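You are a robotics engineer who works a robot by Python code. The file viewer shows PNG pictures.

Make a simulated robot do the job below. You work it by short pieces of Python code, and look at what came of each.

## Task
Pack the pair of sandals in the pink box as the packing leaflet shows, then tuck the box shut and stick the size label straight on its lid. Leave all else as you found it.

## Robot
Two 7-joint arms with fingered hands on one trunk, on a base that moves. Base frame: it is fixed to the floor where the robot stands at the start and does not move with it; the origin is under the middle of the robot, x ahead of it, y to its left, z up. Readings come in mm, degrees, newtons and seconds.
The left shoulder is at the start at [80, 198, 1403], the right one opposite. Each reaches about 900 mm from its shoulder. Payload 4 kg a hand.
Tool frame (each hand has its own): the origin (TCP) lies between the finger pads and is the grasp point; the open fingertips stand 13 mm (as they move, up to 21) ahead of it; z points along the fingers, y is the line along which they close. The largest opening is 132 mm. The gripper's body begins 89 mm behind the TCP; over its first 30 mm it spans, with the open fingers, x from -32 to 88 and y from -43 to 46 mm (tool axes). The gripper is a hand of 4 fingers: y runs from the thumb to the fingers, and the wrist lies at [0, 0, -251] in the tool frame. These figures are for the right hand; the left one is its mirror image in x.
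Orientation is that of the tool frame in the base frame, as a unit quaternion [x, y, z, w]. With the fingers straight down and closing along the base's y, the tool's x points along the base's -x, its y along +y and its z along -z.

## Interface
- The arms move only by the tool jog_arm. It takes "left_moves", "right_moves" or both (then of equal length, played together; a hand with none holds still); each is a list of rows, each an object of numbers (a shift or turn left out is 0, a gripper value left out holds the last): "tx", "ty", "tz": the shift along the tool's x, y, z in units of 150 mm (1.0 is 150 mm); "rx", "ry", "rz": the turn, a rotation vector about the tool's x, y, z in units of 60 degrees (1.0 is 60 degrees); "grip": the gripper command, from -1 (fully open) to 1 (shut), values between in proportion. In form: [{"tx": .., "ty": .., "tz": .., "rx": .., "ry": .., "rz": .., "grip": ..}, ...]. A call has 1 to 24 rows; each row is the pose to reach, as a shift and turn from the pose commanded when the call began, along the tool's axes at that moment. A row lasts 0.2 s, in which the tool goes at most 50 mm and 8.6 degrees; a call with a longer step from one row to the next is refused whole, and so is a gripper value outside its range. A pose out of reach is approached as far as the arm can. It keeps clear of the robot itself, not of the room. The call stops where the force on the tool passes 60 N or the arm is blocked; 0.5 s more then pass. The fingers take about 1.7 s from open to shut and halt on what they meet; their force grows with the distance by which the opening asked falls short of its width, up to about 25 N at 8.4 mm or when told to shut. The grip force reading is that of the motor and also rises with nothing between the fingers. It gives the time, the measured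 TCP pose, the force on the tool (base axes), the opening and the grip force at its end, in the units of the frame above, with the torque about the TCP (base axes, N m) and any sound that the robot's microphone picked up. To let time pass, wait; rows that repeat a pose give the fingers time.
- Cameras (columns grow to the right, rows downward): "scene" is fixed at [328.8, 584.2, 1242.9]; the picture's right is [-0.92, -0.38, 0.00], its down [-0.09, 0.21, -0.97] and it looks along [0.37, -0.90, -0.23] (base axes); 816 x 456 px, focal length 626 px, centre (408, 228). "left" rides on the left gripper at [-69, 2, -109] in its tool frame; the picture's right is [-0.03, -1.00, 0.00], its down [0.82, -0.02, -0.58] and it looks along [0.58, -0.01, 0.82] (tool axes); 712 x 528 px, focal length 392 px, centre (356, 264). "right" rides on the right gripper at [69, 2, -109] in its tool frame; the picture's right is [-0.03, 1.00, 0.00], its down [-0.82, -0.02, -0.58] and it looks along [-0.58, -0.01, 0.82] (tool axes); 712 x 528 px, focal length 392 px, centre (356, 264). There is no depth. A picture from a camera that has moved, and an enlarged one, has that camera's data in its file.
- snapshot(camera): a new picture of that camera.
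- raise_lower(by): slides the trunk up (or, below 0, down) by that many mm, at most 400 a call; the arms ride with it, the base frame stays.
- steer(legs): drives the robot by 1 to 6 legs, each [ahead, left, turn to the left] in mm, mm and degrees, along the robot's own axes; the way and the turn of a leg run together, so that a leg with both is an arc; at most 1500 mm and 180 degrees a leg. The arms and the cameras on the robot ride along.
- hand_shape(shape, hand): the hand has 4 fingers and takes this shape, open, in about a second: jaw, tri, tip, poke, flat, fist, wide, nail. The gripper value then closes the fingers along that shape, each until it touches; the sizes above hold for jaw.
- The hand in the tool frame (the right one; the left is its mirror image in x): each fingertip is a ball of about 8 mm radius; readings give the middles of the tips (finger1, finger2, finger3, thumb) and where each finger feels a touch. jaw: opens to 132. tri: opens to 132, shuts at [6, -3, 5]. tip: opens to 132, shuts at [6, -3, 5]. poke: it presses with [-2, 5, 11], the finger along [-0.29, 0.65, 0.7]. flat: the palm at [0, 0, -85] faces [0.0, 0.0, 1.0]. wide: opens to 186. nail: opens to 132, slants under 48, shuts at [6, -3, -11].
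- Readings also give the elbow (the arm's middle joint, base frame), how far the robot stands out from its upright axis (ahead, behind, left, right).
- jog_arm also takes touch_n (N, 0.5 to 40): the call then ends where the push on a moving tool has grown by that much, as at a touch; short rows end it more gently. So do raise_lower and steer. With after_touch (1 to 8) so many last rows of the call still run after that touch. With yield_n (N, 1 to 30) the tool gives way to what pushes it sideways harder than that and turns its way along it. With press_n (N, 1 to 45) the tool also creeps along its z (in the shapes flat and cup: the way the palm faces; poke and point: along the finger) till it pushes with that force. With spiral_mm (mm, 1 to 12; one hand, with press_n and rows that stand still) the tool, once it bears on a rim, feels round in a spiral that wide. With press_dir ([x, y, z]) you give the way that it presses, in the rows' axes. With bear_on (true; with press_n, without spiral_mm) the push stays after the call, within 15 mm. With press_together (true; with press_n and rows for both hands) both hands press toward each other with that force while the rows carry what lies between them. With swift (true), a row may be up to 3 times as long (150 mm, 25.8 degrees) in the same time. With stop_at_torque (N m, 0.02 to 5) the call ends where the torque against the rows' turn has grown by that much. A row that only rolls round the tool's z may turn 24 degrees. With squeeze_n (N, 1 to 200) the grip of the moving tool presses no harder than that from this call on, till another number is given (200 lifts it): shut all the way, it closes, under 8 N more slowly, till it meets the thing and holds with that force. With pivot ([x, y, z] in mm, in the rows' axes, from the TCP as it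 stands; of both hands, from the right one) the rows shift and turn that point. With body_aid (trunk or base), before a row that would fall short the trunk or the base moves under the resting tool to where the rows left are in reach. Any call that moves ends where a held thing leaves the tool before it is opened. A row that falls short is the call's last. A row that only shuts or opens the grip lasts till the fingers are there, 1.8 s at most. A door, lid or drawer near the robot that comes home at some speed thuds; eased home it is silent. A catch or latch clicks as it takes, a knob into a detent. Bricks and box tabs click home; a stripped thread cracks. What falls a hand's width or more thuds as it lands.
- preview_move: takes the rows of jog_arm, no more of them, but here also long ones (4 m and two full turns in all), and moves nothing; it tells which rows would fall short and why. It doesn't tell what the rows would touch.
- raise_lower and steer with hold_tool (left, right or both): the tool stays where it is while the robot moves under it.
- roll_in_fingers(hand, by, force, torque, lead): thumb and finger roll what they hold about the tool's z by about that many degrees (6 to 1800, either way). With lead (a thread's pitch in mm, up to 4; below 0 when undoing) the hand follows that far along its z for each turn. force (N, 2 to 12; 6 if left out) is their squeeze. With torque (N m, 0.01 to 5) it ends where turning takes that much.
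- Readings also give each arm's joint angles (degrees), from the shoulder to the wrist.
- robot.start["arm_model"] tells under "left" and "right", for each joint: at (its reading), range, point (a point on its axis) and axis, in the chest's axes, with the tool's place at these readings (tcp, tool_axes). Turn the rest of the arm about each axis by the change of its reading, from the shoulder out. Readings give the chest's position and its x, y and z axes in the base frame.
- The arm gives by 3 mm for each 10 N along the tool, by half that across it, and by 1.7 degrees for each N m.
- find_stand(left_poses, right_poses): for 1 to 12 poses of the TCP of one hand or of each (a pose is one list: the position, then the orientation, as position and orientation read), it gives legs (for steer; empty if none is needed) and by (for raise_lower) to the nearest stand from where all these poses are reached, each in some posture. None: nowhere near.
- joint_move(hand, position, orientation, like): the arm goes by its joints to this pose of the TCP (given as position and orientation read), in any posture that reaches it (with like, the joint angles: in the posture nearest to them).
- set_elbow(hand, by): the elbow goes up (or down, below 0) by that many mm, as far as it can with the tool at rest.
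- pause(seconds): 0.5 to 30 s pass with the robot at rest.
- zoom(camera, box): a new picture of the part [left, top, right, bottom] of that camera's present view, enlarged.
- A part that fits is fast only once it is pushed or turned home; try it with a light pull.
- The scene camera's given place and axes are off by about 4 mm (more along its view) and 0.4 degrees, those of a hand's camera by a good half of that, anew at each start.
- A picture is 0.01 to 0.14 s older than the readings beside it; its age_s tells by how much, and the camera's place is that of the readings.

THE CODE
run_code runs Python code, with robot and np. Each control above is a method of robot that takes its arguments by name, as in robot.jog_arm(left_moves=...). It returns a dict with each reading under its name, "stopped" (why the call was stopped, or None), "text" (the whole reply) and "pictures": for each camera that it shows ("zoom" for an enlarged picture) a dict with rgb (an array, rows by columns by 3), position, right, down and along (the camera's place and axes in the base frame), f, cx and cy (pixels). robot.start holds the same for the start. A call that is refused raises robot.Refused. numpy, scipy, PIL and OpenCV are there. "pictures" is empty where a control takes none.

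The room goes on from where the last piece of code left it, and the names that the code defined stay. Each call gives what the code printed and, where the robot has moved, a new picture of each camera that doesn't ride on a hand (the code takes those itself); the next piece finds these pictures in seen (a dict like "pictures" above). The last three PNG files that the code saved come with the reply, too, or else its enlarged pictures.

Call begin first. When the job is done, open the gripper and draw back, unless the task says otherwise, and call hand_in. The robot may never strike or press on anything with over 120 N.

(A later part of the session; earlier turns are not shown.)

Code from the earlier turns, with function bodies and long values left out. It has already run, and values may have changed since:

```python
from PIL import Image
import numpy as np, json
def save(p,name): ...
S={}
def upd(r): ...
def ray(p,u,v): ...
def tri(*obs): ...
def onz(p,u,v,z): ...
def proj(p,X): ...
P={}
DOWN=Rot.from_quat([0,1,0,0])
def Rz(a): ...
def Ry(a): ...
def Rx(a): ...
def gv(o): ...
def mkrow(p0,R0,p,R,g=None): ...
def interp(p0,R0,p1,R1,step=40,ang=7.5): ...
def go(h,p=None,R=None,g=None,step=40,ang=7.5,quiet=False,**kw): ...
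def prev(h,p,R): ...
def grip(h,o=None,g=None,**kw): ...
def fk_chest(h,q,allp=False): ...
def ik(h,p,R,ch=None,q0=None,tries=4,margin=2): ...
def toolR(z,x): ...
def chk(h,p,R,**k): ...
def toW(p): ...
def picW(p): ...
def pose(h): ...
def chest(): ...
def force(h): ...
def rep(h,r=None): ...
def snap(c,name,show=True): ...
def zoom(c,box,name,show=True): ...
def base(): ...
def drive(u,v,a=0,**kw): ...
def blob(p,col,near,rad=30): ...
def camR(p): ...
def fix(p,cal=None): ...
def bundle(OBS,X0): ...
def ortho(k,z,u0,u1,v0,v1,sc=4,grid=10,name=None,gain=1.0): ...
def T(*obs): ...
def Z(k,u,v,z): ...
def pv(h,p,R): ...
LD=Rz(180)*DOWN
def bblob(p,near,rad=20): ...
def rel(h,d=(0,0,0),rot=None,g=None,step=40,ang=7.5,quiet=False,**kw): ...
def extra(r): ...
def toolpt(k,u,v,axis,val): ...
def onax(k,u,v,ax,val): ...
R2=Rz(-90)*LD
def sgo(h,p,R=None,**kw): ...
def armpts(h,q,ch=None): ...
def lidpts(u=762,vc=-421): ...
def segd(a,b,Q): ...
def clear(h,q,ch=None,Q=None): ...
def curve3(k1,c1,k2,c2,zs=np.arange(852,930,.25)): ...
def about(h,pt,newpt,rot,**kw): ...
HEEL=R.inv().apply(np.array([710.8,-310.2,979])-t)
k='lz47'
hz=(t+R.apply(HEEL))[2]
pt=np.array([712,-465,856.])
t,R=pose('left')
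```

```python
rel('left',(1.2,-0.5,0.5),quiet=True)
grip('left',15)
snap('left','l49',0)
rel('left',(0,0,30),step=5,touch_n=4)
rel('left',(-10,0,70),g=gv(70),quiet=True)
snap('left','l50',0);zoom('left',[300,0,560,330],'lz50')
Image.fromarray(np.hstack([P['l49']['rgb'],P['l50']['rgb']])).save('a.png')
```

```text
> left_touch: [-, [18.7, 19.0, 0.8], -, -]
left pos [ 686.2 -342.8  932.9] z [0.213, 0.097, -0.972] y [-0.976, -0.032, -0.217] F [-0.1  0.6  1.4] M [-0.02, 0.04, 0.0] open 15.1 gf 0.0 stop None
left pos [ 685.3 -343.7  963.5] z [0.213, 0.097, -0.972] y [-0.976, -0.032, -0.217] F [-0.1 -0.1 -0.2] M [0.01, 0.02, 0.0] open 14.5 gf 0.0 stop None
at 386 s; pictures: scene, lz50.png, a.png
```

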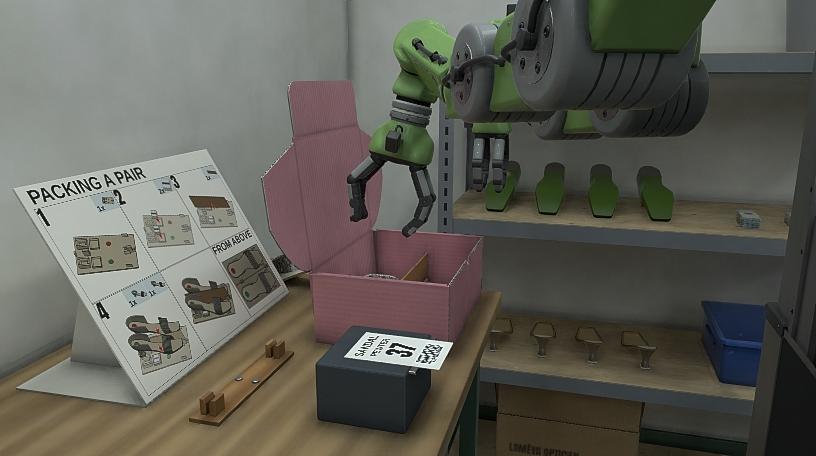

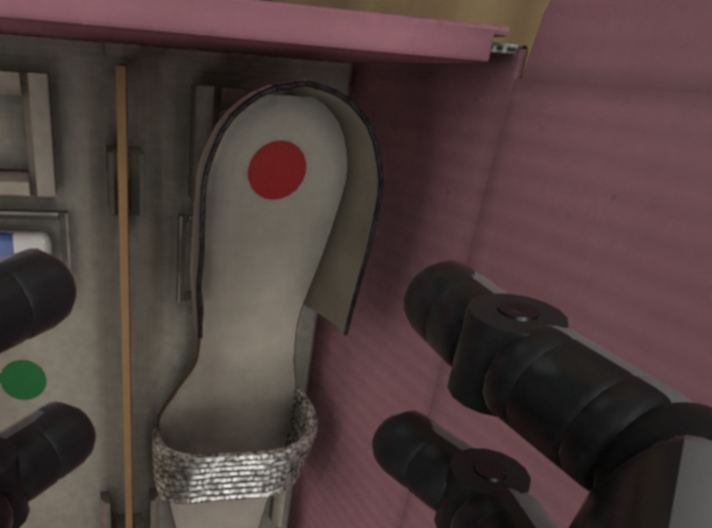

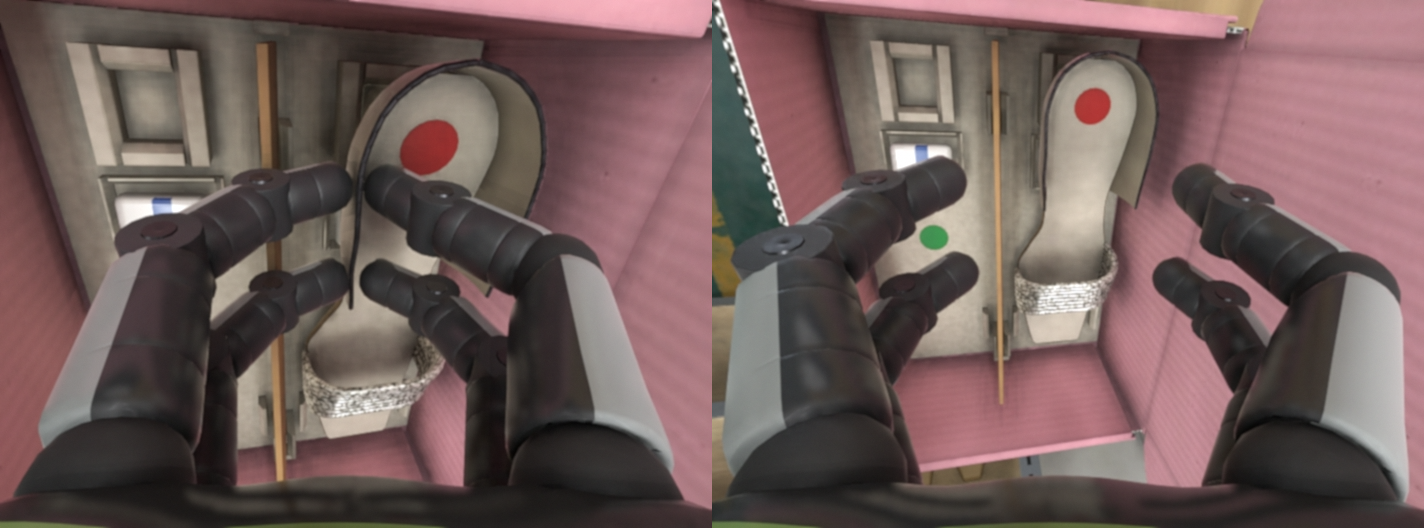

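```python
sgo('left',[660,-230,1050],Rx(-10)*R2,quiet=True)
snap('left','l51')
b1=blob(P['l51'],'red',proj(fix(P['l51']),[712,-318,910]),40);b2=blob(P['lz50'],'red',np.array([277,170]));print(b1,b2)
print(T(('l51',*b1[0]),('lz50',*b2[0]),('l49',429,147)))
```

```text
(array([422.5, 210.2]), np.int32(300)) (array([277.1, 170.3]), np.int32(2540))
(array([ 712.3, -317.2,  917.5]), [1.4, 0.7, 1.6])
at 388 s; pictures: scene, l51.png
```

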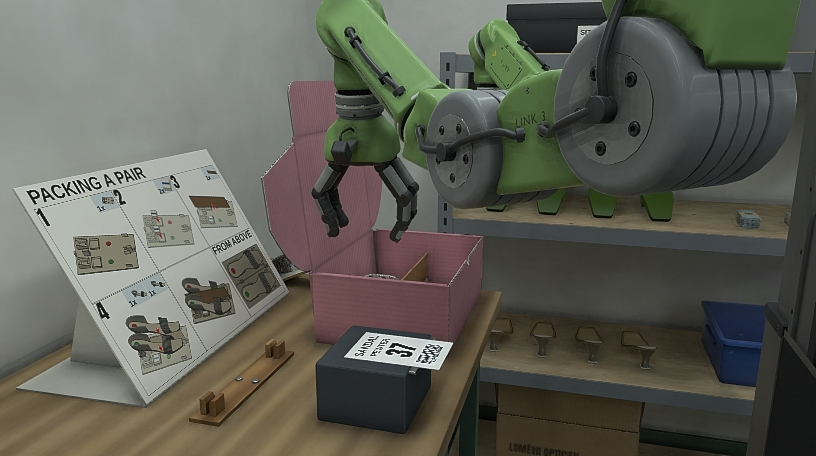

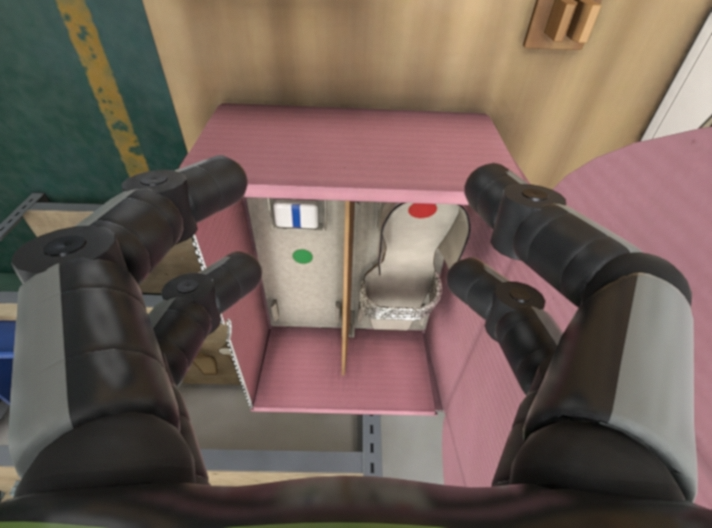

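```python
sgo('left',[620,-350,1040],Rx(-5)*R2,quiet=True,g=gv(100))
snap('left','l52')
sgo('left',[690,-400,1030],Rx(12)*R2,quiet=True,g=gv(70))
snap('left','l53')
ob=[('lz50',277.1,170.3)]
for k in('l52','l53'):
    b=blob(P[k],'red',proj(fix(P[k]),[712,-318,910]),40);print(b)
    if b is not None:ob.append((k,*b[0]))
print(T(*ob))
```

```text
NOT MOVED left hand would fall short: row 1 (row 1: the arm is stretched; short by 38.0 mm and 7.0 degrees; no clear posture reaches the last pose from here; it does with the base 0.0 mm ahead and -200.0 to the left; it does with the tool turned by [-19.0, -23.0, -4.0] degrees about the base axes; with body_aid the robot looks for a place from which the rows are in reach)
Traceback (most recent call last):
  File "code101", line 4, in <module>
    sgo('left',[690,-400,1030],Rx(12)*R2,quiet=True,g=gv(70))
    ~~~^^^^^^^^^^^^^^^^^^^^^^^^^^^^^^^^^^^^^^^^^^^^^^^^^^^^^^
  File "code44", line 5, in sgo
    if 'short' in t: print('NOT MOVED',t);raise RuntimeError('reach')
                                          ^^^^^^^^^^^^^^^^^^^^^^^^^^^
RuntimeError: reach
at 390 s; pictures: scene, l52.png
```

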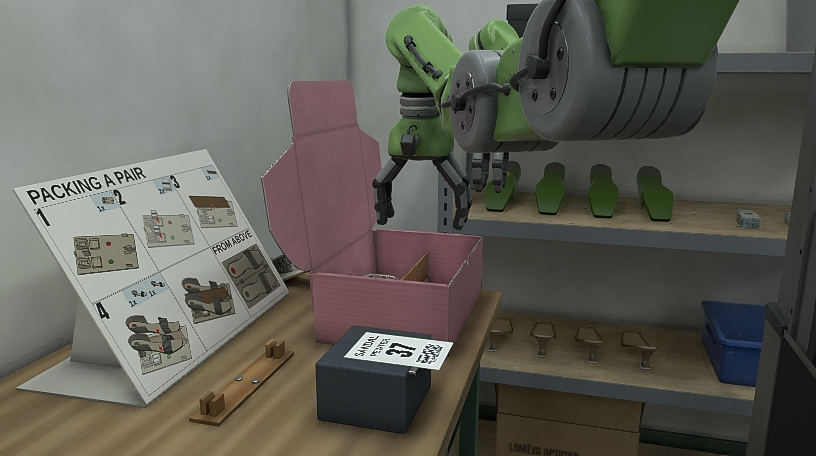

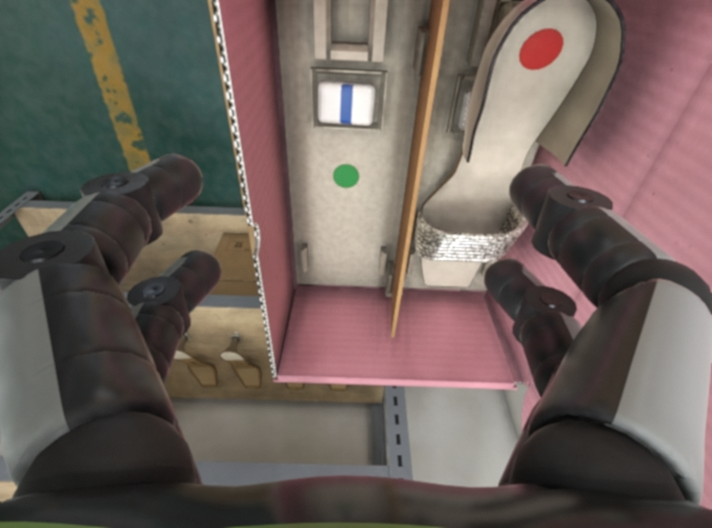

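```python
sgo('left',[660,-60,1040],R2,quiet=True,g=gv(30))
sgo('right',[640,-560,1050],Rz(70)*DOWN,quiet=True,g=gv(110))
snap('right','r13')
ob=[('lz50',277.1,170.3)]
for k in('l52','r13'):
    b=blob(P[k],'red',proj(fix(P[k]),[712,-318,910]),40);print(b)
    if b is not None:ob.append((k,*b[0]))
print(T(*ob),T(*ob[:2]))
g=[(k,*blob(P[k],'green',proj(fix(P[k]),[611,-427,855]),40)[0]) for k in('l50','l52','l51','r13')];print(T(*g))
zoom('right',[230,170,530,400],'rz13')
```

```text
(array([541.3,  49.3]), np.int32(1227))
(array([378. , 392.6]), np.int32(267))
(array([ 712.5, -317.5,  916.3]), [0.6, 1.0, 0.9]) (array([ 715.1, -318.8,  907.8]), [0.4, 0.4])
(array([ 611.4, -424. ,  857.7]), [0.9, 0.4, 0.9, 0.2])
at 395 s; pictures: scene, r13.png, rz13.png
```

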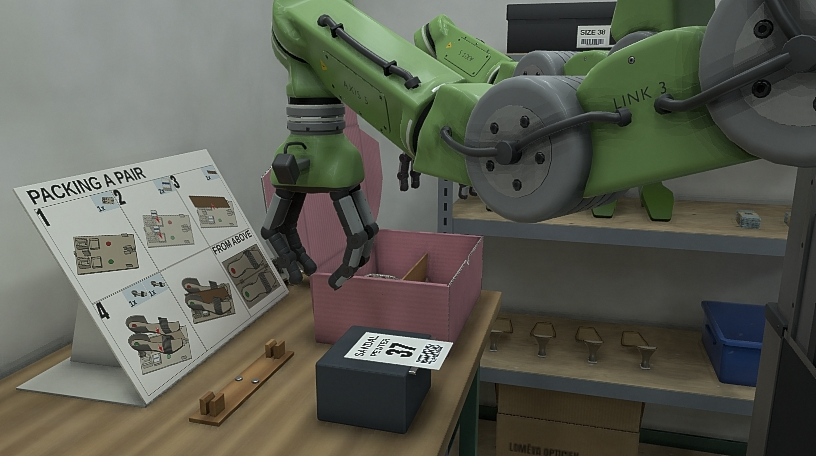

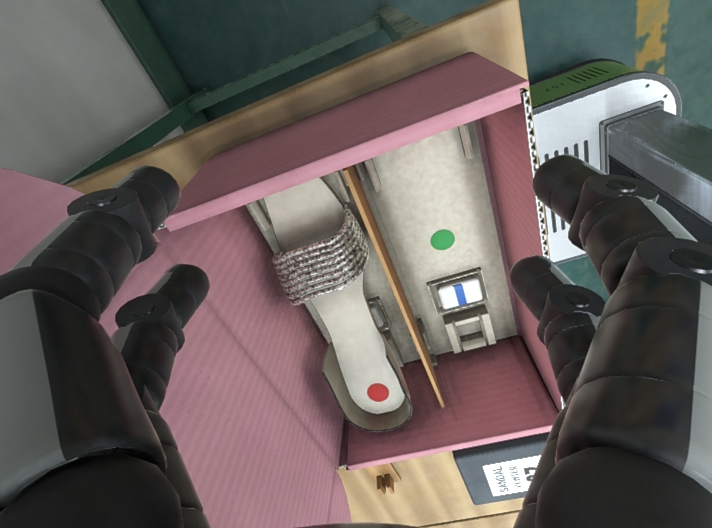

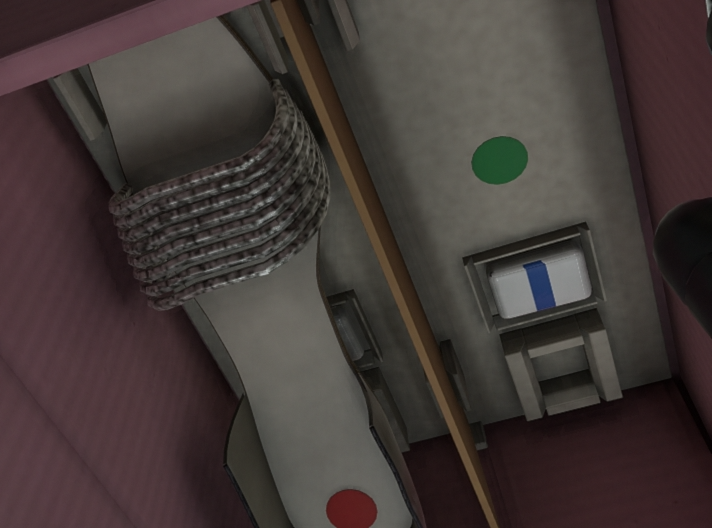

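```python
zoom('right',[318,345,438,435],'rza',0)
sgo('left',[690,-300,1020],Ry(-4)*R2,quiet=True,g=1.0)
sgo('left',[711,-326,955],Ry(-4)*R2,step=20,quiet=True,touch_n=3)
snap('left','l54',0)
rel('left',(0,0,-35),step=2,touch_n=2.5)
print(S['left_fingertips'])
snap('left','l55',0);Image.fromarray(np.hstack([P['l54']['rgb'],P['l55']['rgb']])).save('a.png')
```

```text
> left_touch: [[-18.5, 24.0, 0.2], -, -, -]
   > stopped in row 11 (left hand): the force on the tool changed by as much as was asked; the commanded pose now lies on the row's line, as far along as the tool got
left pos [ 712.5 -326.3  939.7] z [0.072, -0.006, -0.997] y [-0.997, 0.002, -0.072] F [-0.7 -1.3  1. ] M [0.04, 0.04, -0.03] open 0.2 gf 24.7 stop stopped in row 11 (left hand): the force on the tool changed by as much as was asked; the commanded pose now lies on the row's line, as far along as the tool got
[[-18.0, 4.9, 5.3], [18.0, 4.2, 5.0], [17.8, -4.9, 4.7], [-18.0, -4.4, 3.6]]
at 403 s; pictures: scene, a.png
```

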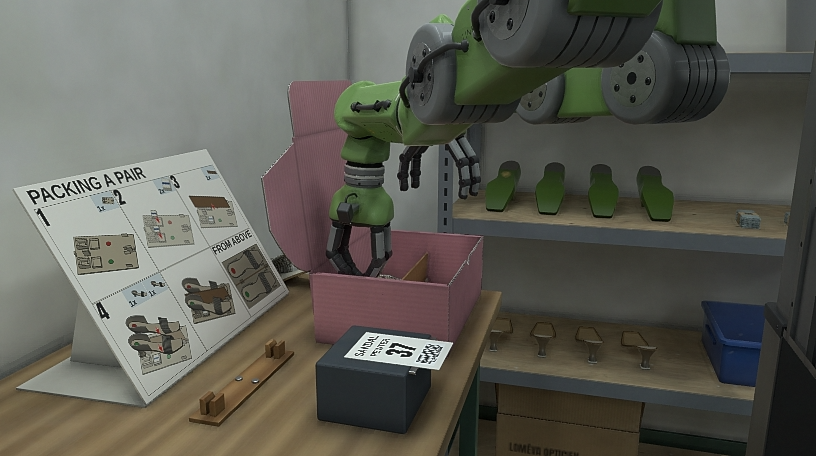

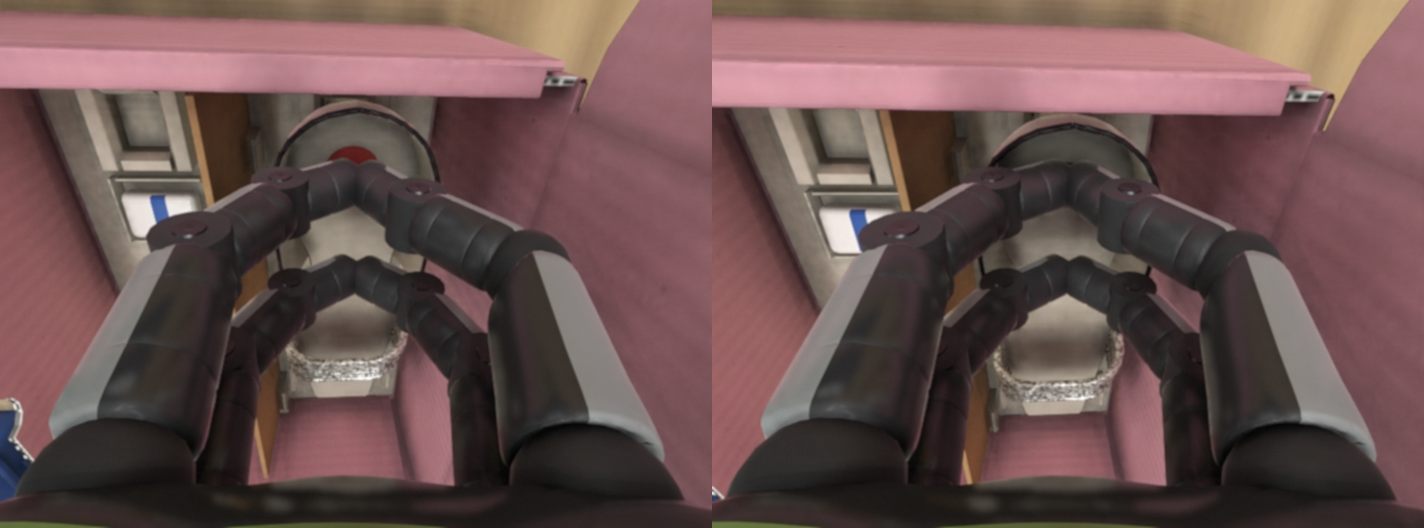

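```python
rel('left',(1,-10,2),quiet=True)
rel('left',(0,0,-16),step=1.2,touch_n=8)
r=upd(robot.pause(seconds=0.5));rep('left');extra(r)
rel('left',(0,0,30),step=10,quiet=True)
sgo('left',[680,-200,1030],quiet=True)
zoom('right',[318,345,438,435],'rzb',0)
Image.fromarray(np.hstack([P['rza']['rgb'],P['rzb']['rgb']])).save('a.png')
print(blob(P['rza'],'red',np.array([356,270]),100),blob(P['rzb'],'red',np.array([356,270]),100),P['rza']['position'],P['rzb']['position'])
```

```text
> left_touch: [[-21.5, 31.5, -9.5], -, [16.2, -26.7, -1.4], -]
left pos [ 713.7 -336.8  929.8] z [0.075, -0.009, -0.997] y [-0.997, 0.005, -0.075] F [0.3 0.5 5.2] M [0.07, 0.04, -0.02] open 0.2 gf 25.0 stop None
left pos [ 713.6 -336.7  929.7] z [0.075, -0.009, -0.997] y [-0.997, 0.005, -0.075] F [ 0.5 -0.1  5.6] M [0.05, 0.06, -0.04] open 0.2 gf 25.3 stop None
   > left_touch: [[-20.6, 31.5, -10.3], -, [17.6, -26.5, -1.3], -]
(array([356.6, 279.2]), np.int32(11095)) (array([369.7, 272.5]), np.int32(11017)) [ 615.5 -622.8 1158. ] [ 614.5 -623.8 1157.7]
at 411 s; pictures: scene, a.png
```

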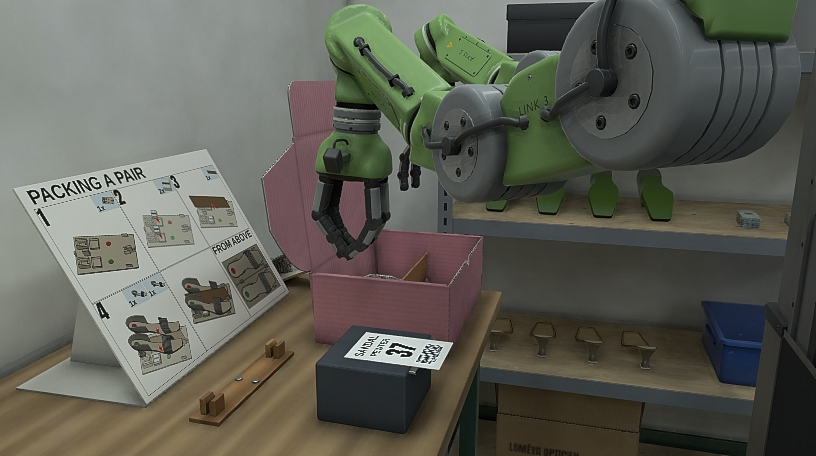

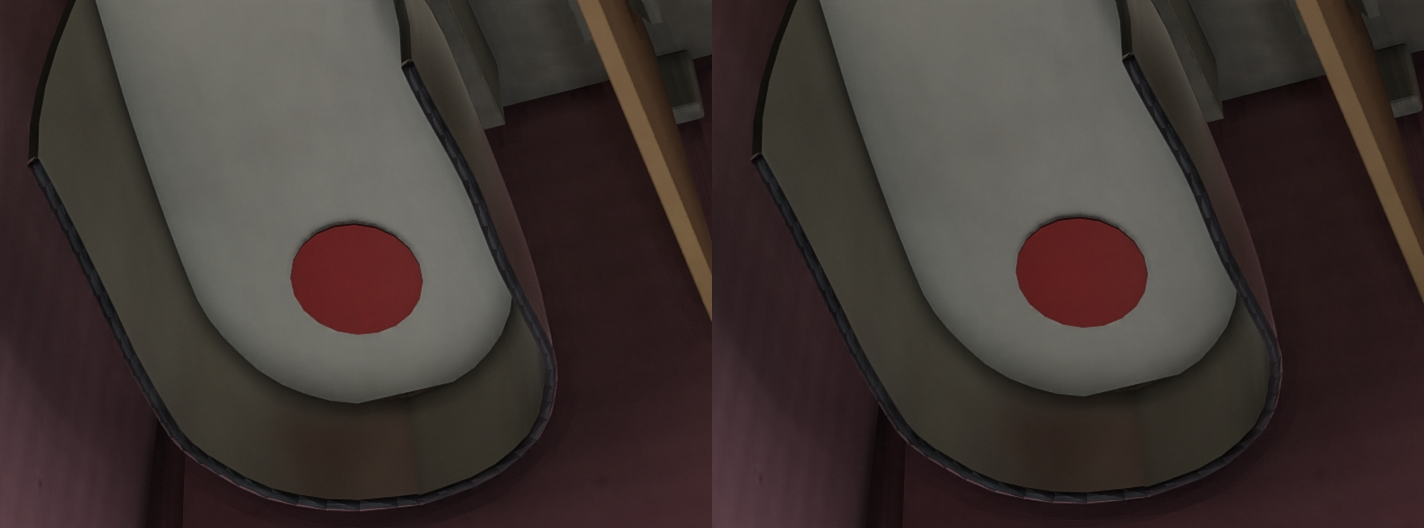

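```python
sgo('right',[560,-660,1050],Rz(20)*DOWN,quiet=True,g=gv(30))
sgo('left',[620,-250,1030],Rz(-135)*LD,quiet=True)
sgo('left',[614,-440,1000],DOWN,quiet=True)
sgo('left',[614,-440,890],DOWN,step=15,quiet=True,touch_n=3)
rel('left',(0,0,-26),step=1.2,touch_n=2.5)
print(S['left_fingertips'])
snap('left','l56')
rel('left',(0,0,110),quiet=True,step=25)
```

```text
NOT MOVED left hand would fall short: row 1 (row 1: the arm is stretched; short by 31.0 mm and 7.0 degrees; no clear posture reaches the last pose from here; it does with the base 0.0 mm ahead and -100.0 to the left; it does with the tool turned by [-30.0, -4.0, 0.0] degrees about the base axes; with body_aid the robot looks for a place from which the rows are in reach)
Traceback (most recent call last):
  File "code105", line 4, in <module>
    sgo('left',[614,-440,1000],DOWN,quiet=True)
    ~~~^^^^^^^^^^^^^^^^^^^^^^^^^^^^^^^^^^^^^^^^
  File "code44", line 5, in sgo
    if 'short' in t: print('NOT MOVED',t);raise RuntimeError('reach')
                                          ^^^^^^^^^^^^^^^^^^^^^^^^^^^
RuntimeError: reach
at 414 s; pictures: scene
```

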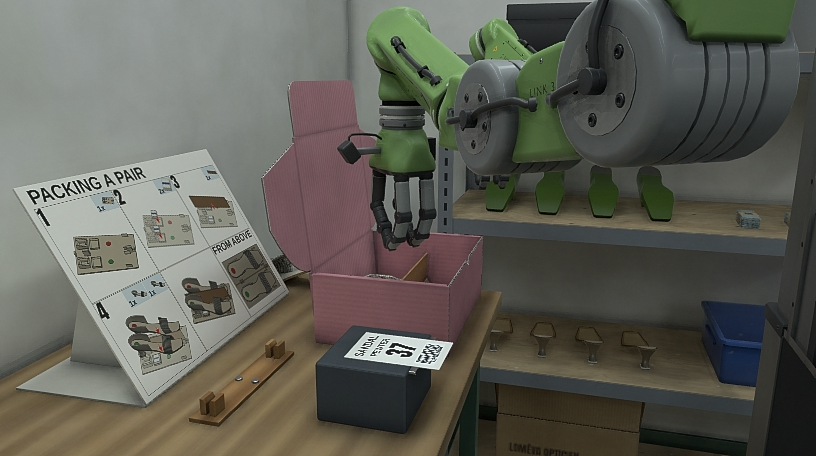

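```python
sgo('right',[560,-600,1050],quiet=True)
drive(240,-240,0)
sgo('left',[614,-440,1000],DOWN,quiet=True)
sgo('left',[614,-440,890],DOWN,step=15,quiet=True,touch_n=3)
rel('left',(0,0,-26),step=1.2,touch_n=2.5)
print(S['left_fingertips'])
snap('left','l56')
rel('left',(0,0,110),quiet=True,step=25)
```

```text
base [ 240.4 -244.    -0.1] None
   > stopped in row 17 (left hand): the force on the tool changed by as much as was asked; the commanded pose now lies on the row's line, as far along as the tool got
left pos [ 613.  -440.2  871.4] z [-0.004, 0.006, -1.0] y [0.001, 1.0, 0.006] F [-0.1  0.2 -0.8] M [-0.0, -0.01, 0.0] open 0.2 gf 25.2 stop stopped in row 17 (left hand): the force on the tool changed by as much as was asked; the commanded pose now lies on the row's line, as far along as the tool got
[[-18.3, 4.7, 5.2], [18.0, 4.2, 5.0], [17.8, -4.9, 4.7], [-18.0, -4.4, 3.6]]
at 430 s; pictures: scene, l56.png
```

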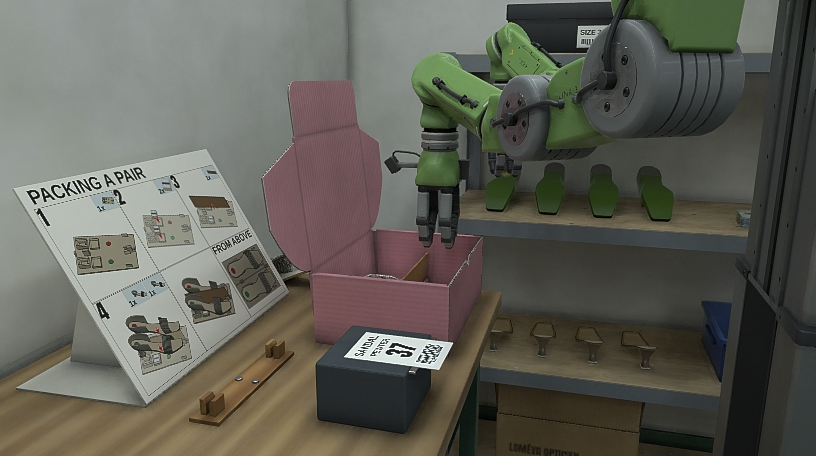

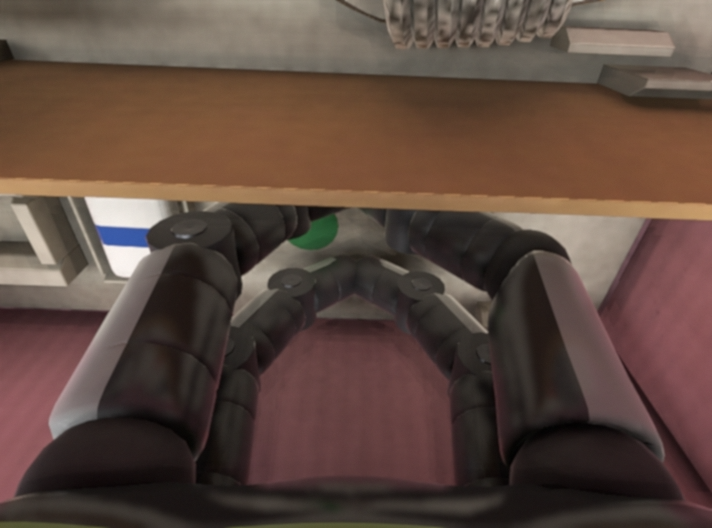

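```python
sgo('left',[640,-350,1040],R2,quiet=True,g=gv(100))
ks=[]
for i,p in enumerate(([590,-335,1040],[700,-335,1040])):
    sgo('left',p,R2,quiet=True,g=gv(100) if i==0 else gv(75));robot.pause(seconds=0.5)
    s=snap('left',f'st{i}');ks.append(f'st{i}')
o={}
for c,X_ in(('red',[712,-318,915]),('green',[611,-424,857])):
    ob=[]
    for k in ks:
        b=blob(P[k],c,proj(fix(P[k]),X_),30);print(k,c,b)
        if b is not None:ob.append((k,*b[0]))
    if len(ob)==2:print(c,T(*ob))
```

```text
st0 red (array([566.9, 104. ]), np.int32(920))
st1 red (array([381.9, 100.4]), np.int32(965))
red (array([ 711.2, -316.3,  914.6]), [0.2, 0.2])
st0 green (array([378.1, 218.1]), np.int32(357))
st1 green (array([250.8, 215.8]), np.int32(367))
green (array([ 610.9, -424.9,  855. ]), [0.0, 0.0])
at 436 s; pictures: scene, st0.png, st1.png
```

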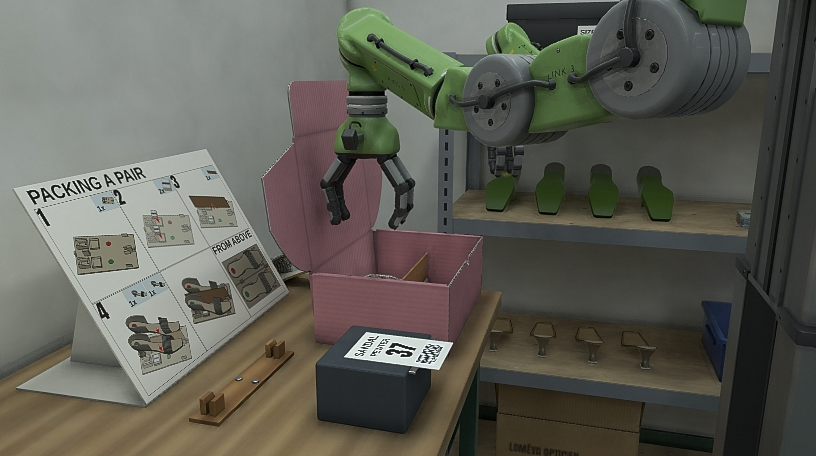

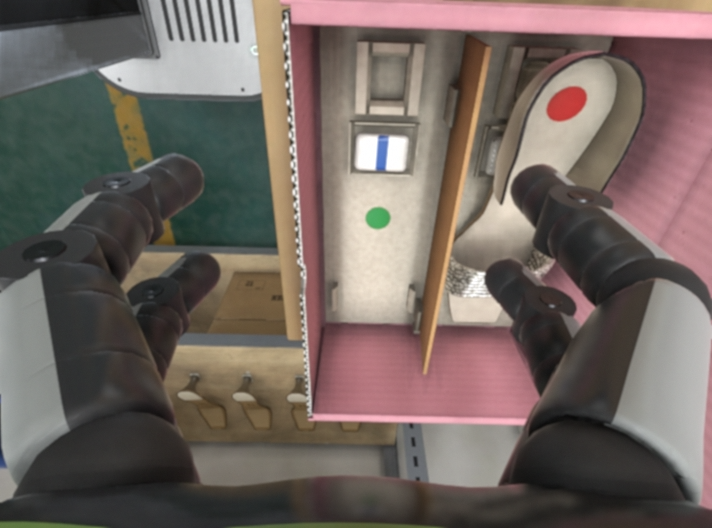

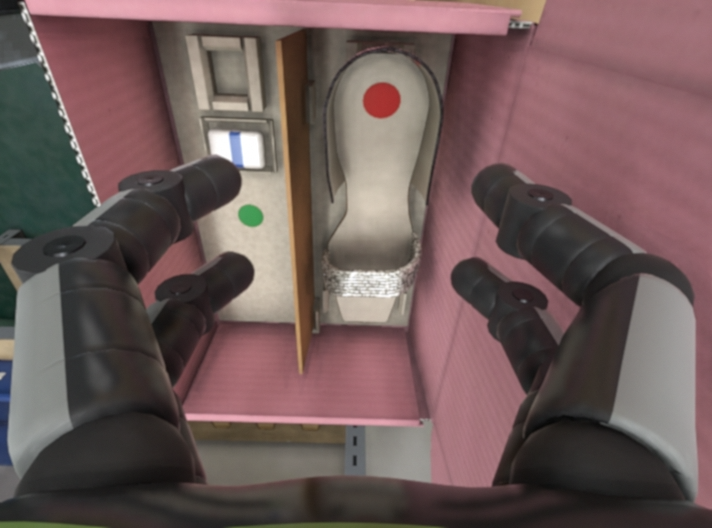

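```python
sgo('left',[612,-345,1005],R2,quiet=True,g=gv(60))
s=snap('left','l57',0);u,v=proj(fix(s),[705,-314,865]);print(u,v)
zoom('left',[u-60,max(0,v-50),u+70,max(0,v-50)+100],'lz57')
sgo('left',[640,-342,990],R2,quiet=True)
s=snap('left','l58',0);u,v=proj(fix(s),[705,-314,865]);print(u,v)
zoom('left',[u-60,max(0,v-50),u+70,max(0,v-50)+100],'lz58')
```

```text
519.4327929796378 67.32879713388246
480.11536024701377 80.2310677150343
at 438 s; pictures: scene, lz57.png, lz58.png
```

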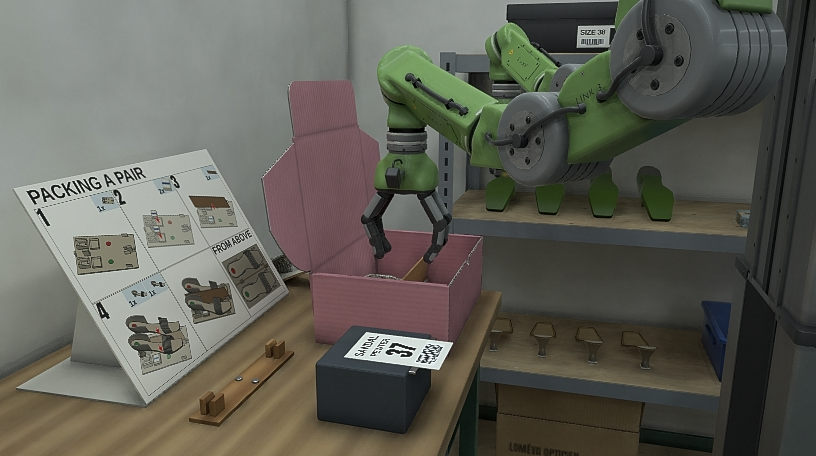

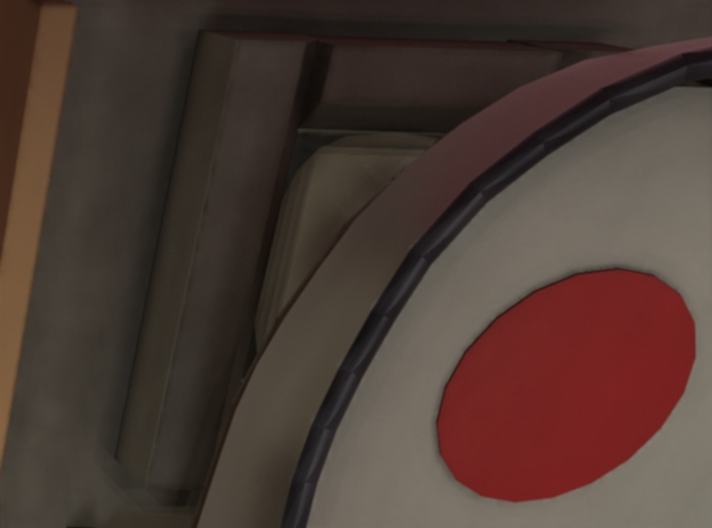

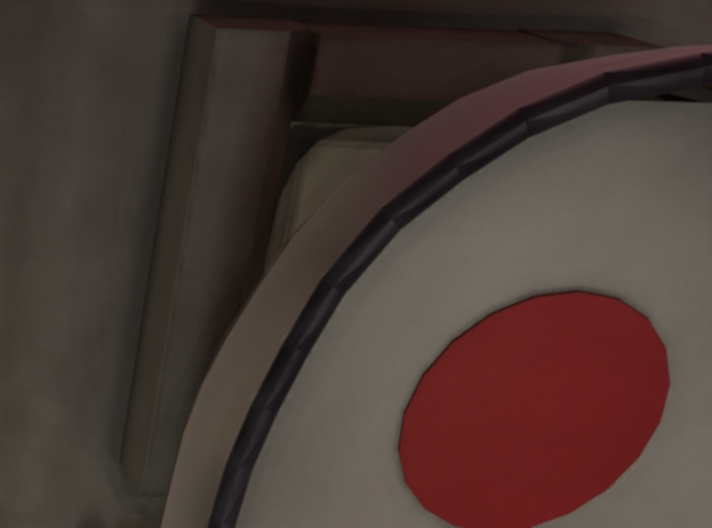

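```python
sgo('left',[700,-336,990],Ry(-2)*R2,quiet=True,g=1.0)
sgo('left',[712,-336,945],Ry(-2)*R2,step=12,quiet=True,touch_n=3)
rel('left',(0,0,-15),step=1.5,touch_n=4)
for i in range(5):
    r=upd(robot.jog_arm(left_moves=[{'tz':1.5/150}]*3));print(pose('left')[0],S['left_mean force'] if 'left_mean force' in S else force('left'))
    if force('left')[2]>20:break
print([l for l in r['text'].split('\n') if 'touch' in l or 'sound' in l])
rel('left',(0,0,45),step=10,quiet=True)
sgo('left',[640,-342,990],R2,quiet=True,g=gv(60))
s=snap('left','l58',0);u,v=proj(fix(s),[705,-314,865]);print(u,v)
zoom('left',[u-60,max(0,v-50),u+70,max(0,v-50)+100],'lz59')
```

```text
> left_touch: [[-20.9, 30.6, -9.8], -, -, -]
left pos [ 712.5 -337.2  929.5] z [0.044, -0.001, -0.999] y [-0.999, -0.002, -0.044] F [-0.3  0.6  1.3] M [0.03, 0.04, -0.02] open 0.2 gf 25.2 stop None
[ 713.3 -337.2  928.4] [0.98, 0.04, 2.23]
[ 713.3 -337.1  928.2] [1.23, -1.1, 3.83]
[ 712.7 -337.2  928. ] [1.5, -0.79, 6.82]
[ 714.  -337.3  927.9] [1.38, -0.31, 9.04]
[ 715.1 -338.   927.7] [0.86, -0.78, 10.74]
['left_touch: [[-21.9, 31.7, -11.8], -, [17.1, -27.1, -1.8], -]']
473.06634934257727 82.12111854923904
at 450 s; pictures: scene, lz59.png
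```

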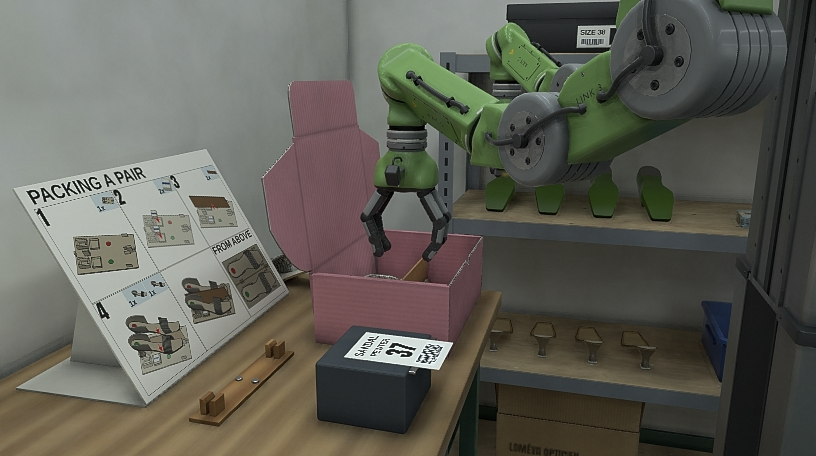

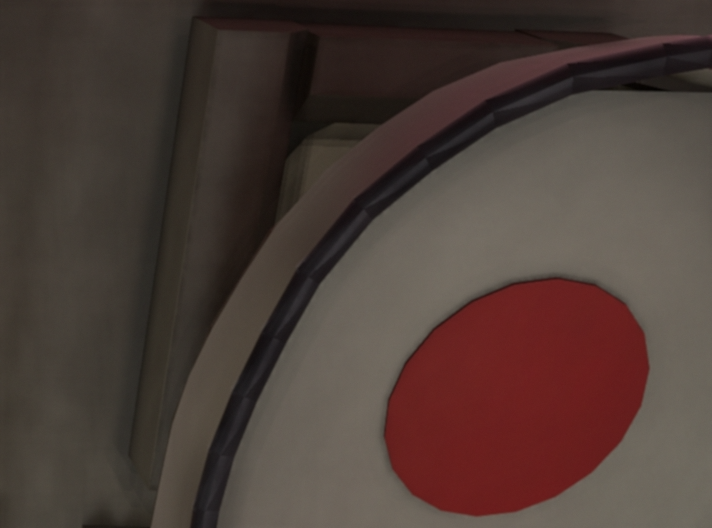

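```python
sgo('left',[700,-336,990],Ry(-2)*R2,quiet=True,g=1.0)
sgo('left',[712.5,-336,940],Ry(-2)*R2,step=12,quiet=True,touch_n=3)
rel('left',(0,0,-14),step=1.5,touch_n=3)
r=upd(robot.jog_arm(left_moves=[{}]*10,press_n=22));extra(r);rep('left')
rel('left',(0,0,45),step=10,quiet=True)
def stereo(cols):
    ks=[]
    for i,p in enumerate(([590,-335,1040],[700,-335,1040])):
        sgo('left',p,R2,quiet=True,g=gv(100) if i==0 else gv(75));robot.pause(seconds=0.5)
        s=snap('left',f'st{i}',i==1);ks.append(f'st{i}')
    for c,X_ in cols:
        ob=[]
        for k in ks:
            b=blob(P[k],c,proj(fix(P[k]),X_),30)
            if b is not None:ob.append((k,*b[0]))
        if len(ob)==2:print(c,T(*ob))
sgo('left',[680,-335,1030],R2,quiet=True)
stereo((('red',[712,-318,915]),('green',[611,-424,857])))
```

```text
> left_touch: [[-20.3, 33.0, -9.5], -, [17.2, -25.0, -2.0], -]
left pos [ 714.4 -336.9  928.9] z [0.035, -0.004, -0.999] y [-0.999, 0.008, -0.035] F [ 0.9 -0.3  0.8] M [0.04, 0.02, -0.04] open 0.2 gf 25.3 stop None
   > left_touch: [[-18.8, 35.6, -12.4], -, [17.5, -25.2, -1.8], -]
left pos [ 714.8 -340.   926.7] z [0.039, -0.005, -0.999] y [-0.999, 0.009, -0.039] F [ 0.3 -0.  21.6] M [0.22, 0.17, -0.09] open 0.2 gf 25.2 stop None
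red (array([ 708.9, -316.5,  911. ]), [0.5, 0.5])
green (array([ 609.3, -426.3,  852.6]), [0.5, 0.5])
at 465 s; pictures: scene, st1.png
```

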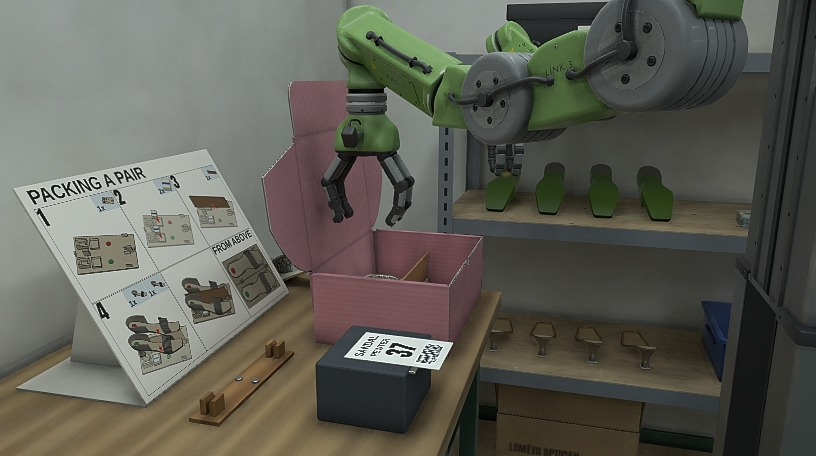

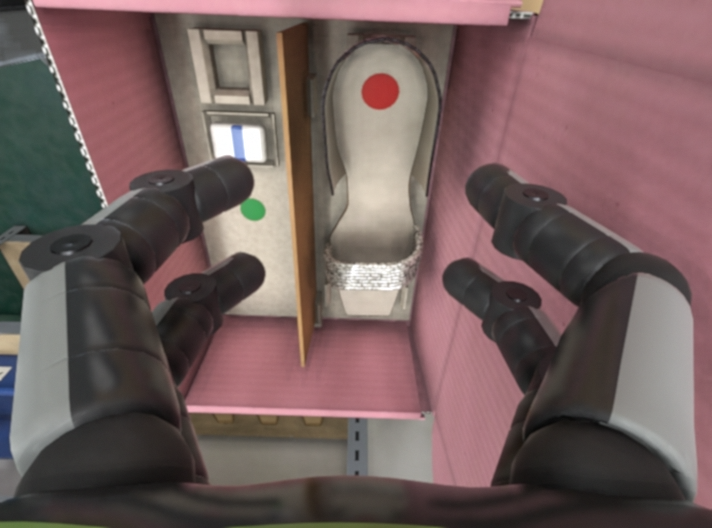

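```python
sgo('left',[680,-150,1040],R2,quiet=True,g=gv(20))
sgo('left',[720,20,1030],R2,quiet=True)
r=upd(robot.raise_lower(by=float(S['trunk travel left (down, up)'][1])-2));extra(r);print(chest()[0])
H=np.array([764,-420,960.])
def lidpt(th,r,n=0,v=-420):
    t=np.radians(th);return np.array([H[0]-r*np.sin(t)+n*np.cos(t),v,H[2]+r*np.cos(t)+n*np.sin(t)])
def hook(th,ph):
    R=Ry(-ph)*DOWN
    if th<=ph:return lidpt(th,278,1.5)-R.apply([26,0,-12]),R
    return lidpt(th,261,9.5)-R.apply([18,0,5]),R
q=S['right_joint angles']
for th,ph in[(-14,45),(-14,35),(0,40),(15,35),(30,30),(45,25),(60,20),(78,15)]:
    p,R=hook(th,ph);e,q=chk('right',p,R,q0=q,tries=2)
print(T(('sz16',255,12),('sz16',255,12.1)) if 0 else '')
```

```text
[ 243.1 -242.6 1430.7]
right [ 859.6 -420.  1239.3] err 0.0 [ -3.6  -2.8  57.4  88.4 136.  121.4  50.2]
right [ 860.9 -420.  1234.5] err 0.0 [ -3.3   2.5  63.4  74.8 128.5 134.   42.2]
right [ 793.1 -420.  1245.5] err 0.0 [ -4.1 -14.2  69.   92.6 125.5 137.1  40.2]
right [ 721.7 -420.  1234. ] err 0.0 [ -4.9 -31.7  80.3  98.5 118.1 146.6  33.6]
right [ 654.8 -420.  1204.1] err 0.0 [ -5.9 -47.5  81.2 109.9 114.8 150.4  31.4]
right [ 600.4 -420.  1163.4] err 0.0 [ -7.  -56.   73.3 121.1 115.2 149.9  33.1]
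right [ 557.9 -420.  1109.6] err 0.0 [ -8.  -57.5  58.9 129.5 120.  144.2  39. ]
right [ 526.8 -420.  1033. ] err 0.0 [ -8.5 -55.8  42.1 131.7 131.1 129.4  50.8]
at 469 s; pictures: scene
```

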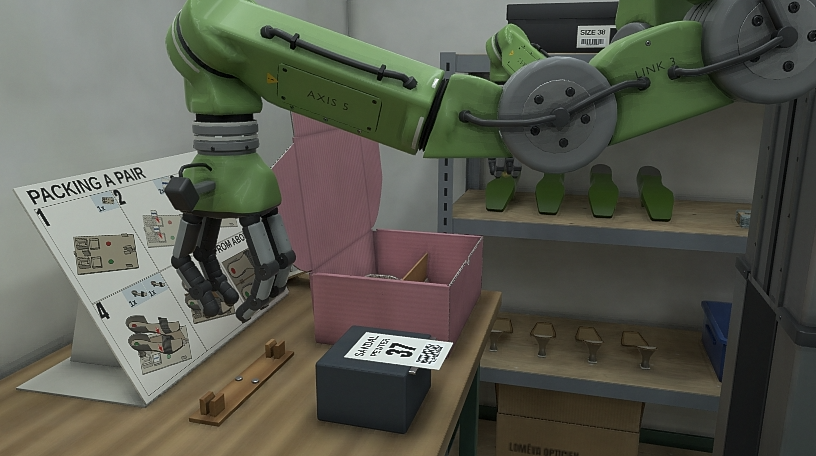

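```python
drive(165,-244,0)
sgo('right',[560,-620,1100],Ry(-20)*DOWN,quiet=True,g=1.0)
sgo('right',[620,-480,1230],Ry(-45)*DOWN,quiet=True)
sgo('right',[720,-420,1290],Ry(-45)*DOWN)
snap('right','r14');snap('scene','s14',0)
```

```text
base [ 164.1 -240.2   -0.3] None
right pos [ 724.3 -420.6 1290.4] z [0.709, 0.003, -0.706] y [-0.001, 1.0, 0.003] F [-0.4  0.7  0. ] M [0.01, -0.01, -0.04] open 0.3 gf 25.0 stop None
at 476 s; pictures: scene, r14.png
```

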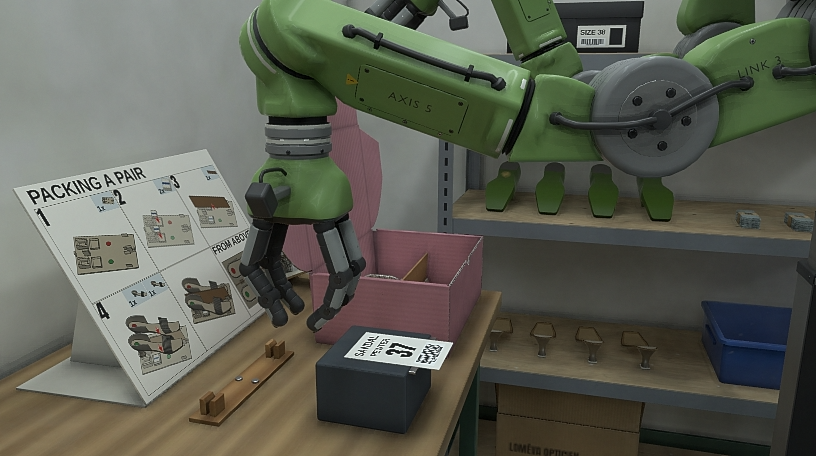

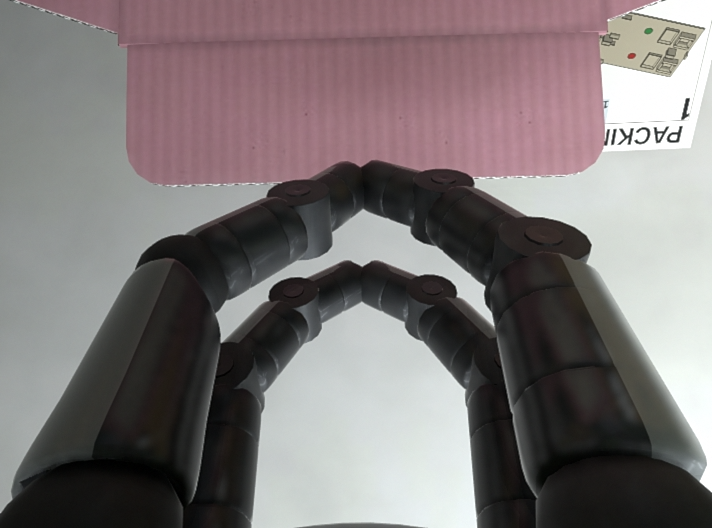

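```python
P['sx']=picW(seen['scene']);P['sx']['cam']='scene'
print([Z('r14',u,v,z) for u,v in[(160,186),(575,175)] for z in(1230,1236)])
print('lid top corners',T(('r14',119,46),('sz16',411,22)) , [onax('r14',u,v,0,795) for u,v in[(119,46),(607,33)]])
print([onax('r14',u,v,0,807) for u,v in[(160,186),(575,175),(127,140),(605,130)]])
```

```text
[array([ 814.4, -537.8, 1230. ]), array([ 799.4, -529.8, 1236. ]), array([ 816.8, -296.8, 1230. ]), array([ 801.7, -305.5, 1236. ])]
lid top corners (array([ 781.9, -558.9, 1140.4]), [18.8, 18.8]) [array([ 795. , -555.8, 1153.5]), array([ 795. , -281.8, 1156. ])]
[array([ 807. , -533.8, 1233. ]), array([ 807. , -302.5, 1233.9]), array([ 807. , -554.6, 1204.5]), array([ 807. , -282.5, 1207.7])]
at 476 s; pictures: none, as the robot has not moved
```

```python
def path(h,pts,g=None,**kw):
    # pts: list of (p,R); subdivided as needed, run in as few calls as possible
    p0,R0=pose(h);rows=[];a,A=p0,R0
    step=kw.pop('step',12);ang=kw.pop('ang',4)
    for p,R in pts:
        rows+=interp(a,A,np.array(p,float),R,step,ang);a,A=np.array(p,float),R
    while rows:
        ch,rows=rows[:24],rows[24:];p0,R0=pose(h)
        r=upd(robot.jog_arm(**{h+'_moves':[mkrow(p0,R0,x,y,g) for x,y in ch]},**kw));extra(r)
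        if r['stopped'] or 'out of reach' in r['text']:break
    rep(h);return r
p,R=hook(-13,45)
sgo('right',[p[0]-5,-420,1280],R,quiet=True)
sgo('right',p,R,step=10,quiet=True,touch_n=3)
path('right',[hook(th,np.interp(th,[-13,30],[45,30])) for th in np.arange(-10,31,2.5)],touch_n=5)
snap('right','r15')
```

```text
> right_touch: [[26.1, 26.5, -13.2], -, -, [27.1, -15.6, -13.7]]
   > right_touch: [[26.9, 24.1, -10.3], -, -, -]
right pos [ 654.6 -420.7 1206.1] z [0.497, -0.004, -0.868] y [0.0, 1.0, -0.004] F [0.7 0.7 0.2] M [0.0, 0.02, -0.01] open 0.3 gf 11.3 stop None
at 489 s; pictures: scene, r15.png
```

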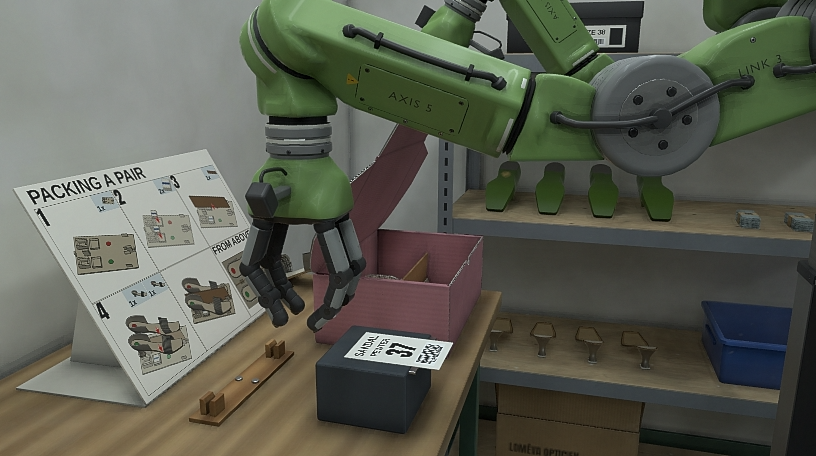

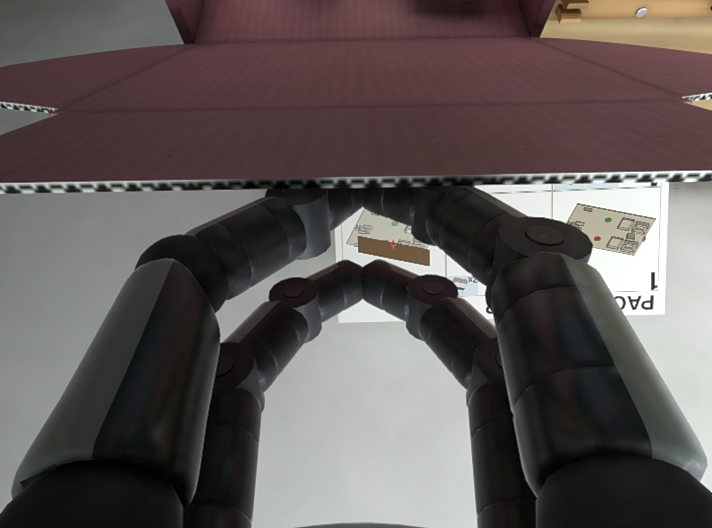

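```python
H[0]=762
path('right',[hook(th,np.interp(th,[30,75],[30,15])) for th in np.arange(32.5,75.1,2.5)],touch_n=5)
zoom('scene',[280,150,560,350],'sz18',0)
rel('right',(0,0,50),quiet=True)
robot.pause(seconds=1)
zoom('scene',[280,150,560,350],'sz19',0)
Image.fromarray(np.vstack([P['sz18']['rgb'],P['sz19']['rgb']])).save('a.png')
```

```text
right pos [ 527.5 -418.1 1045.9] z [0.259, 0.007, -0.966] y [-0.003, 1.0, 0.006] F [1.2 0.9 1.3] M [0.02, 0.01, 0.01] open 0.3 gf 24.4 stop None
at 500 s; pictures: scene, a.png
```

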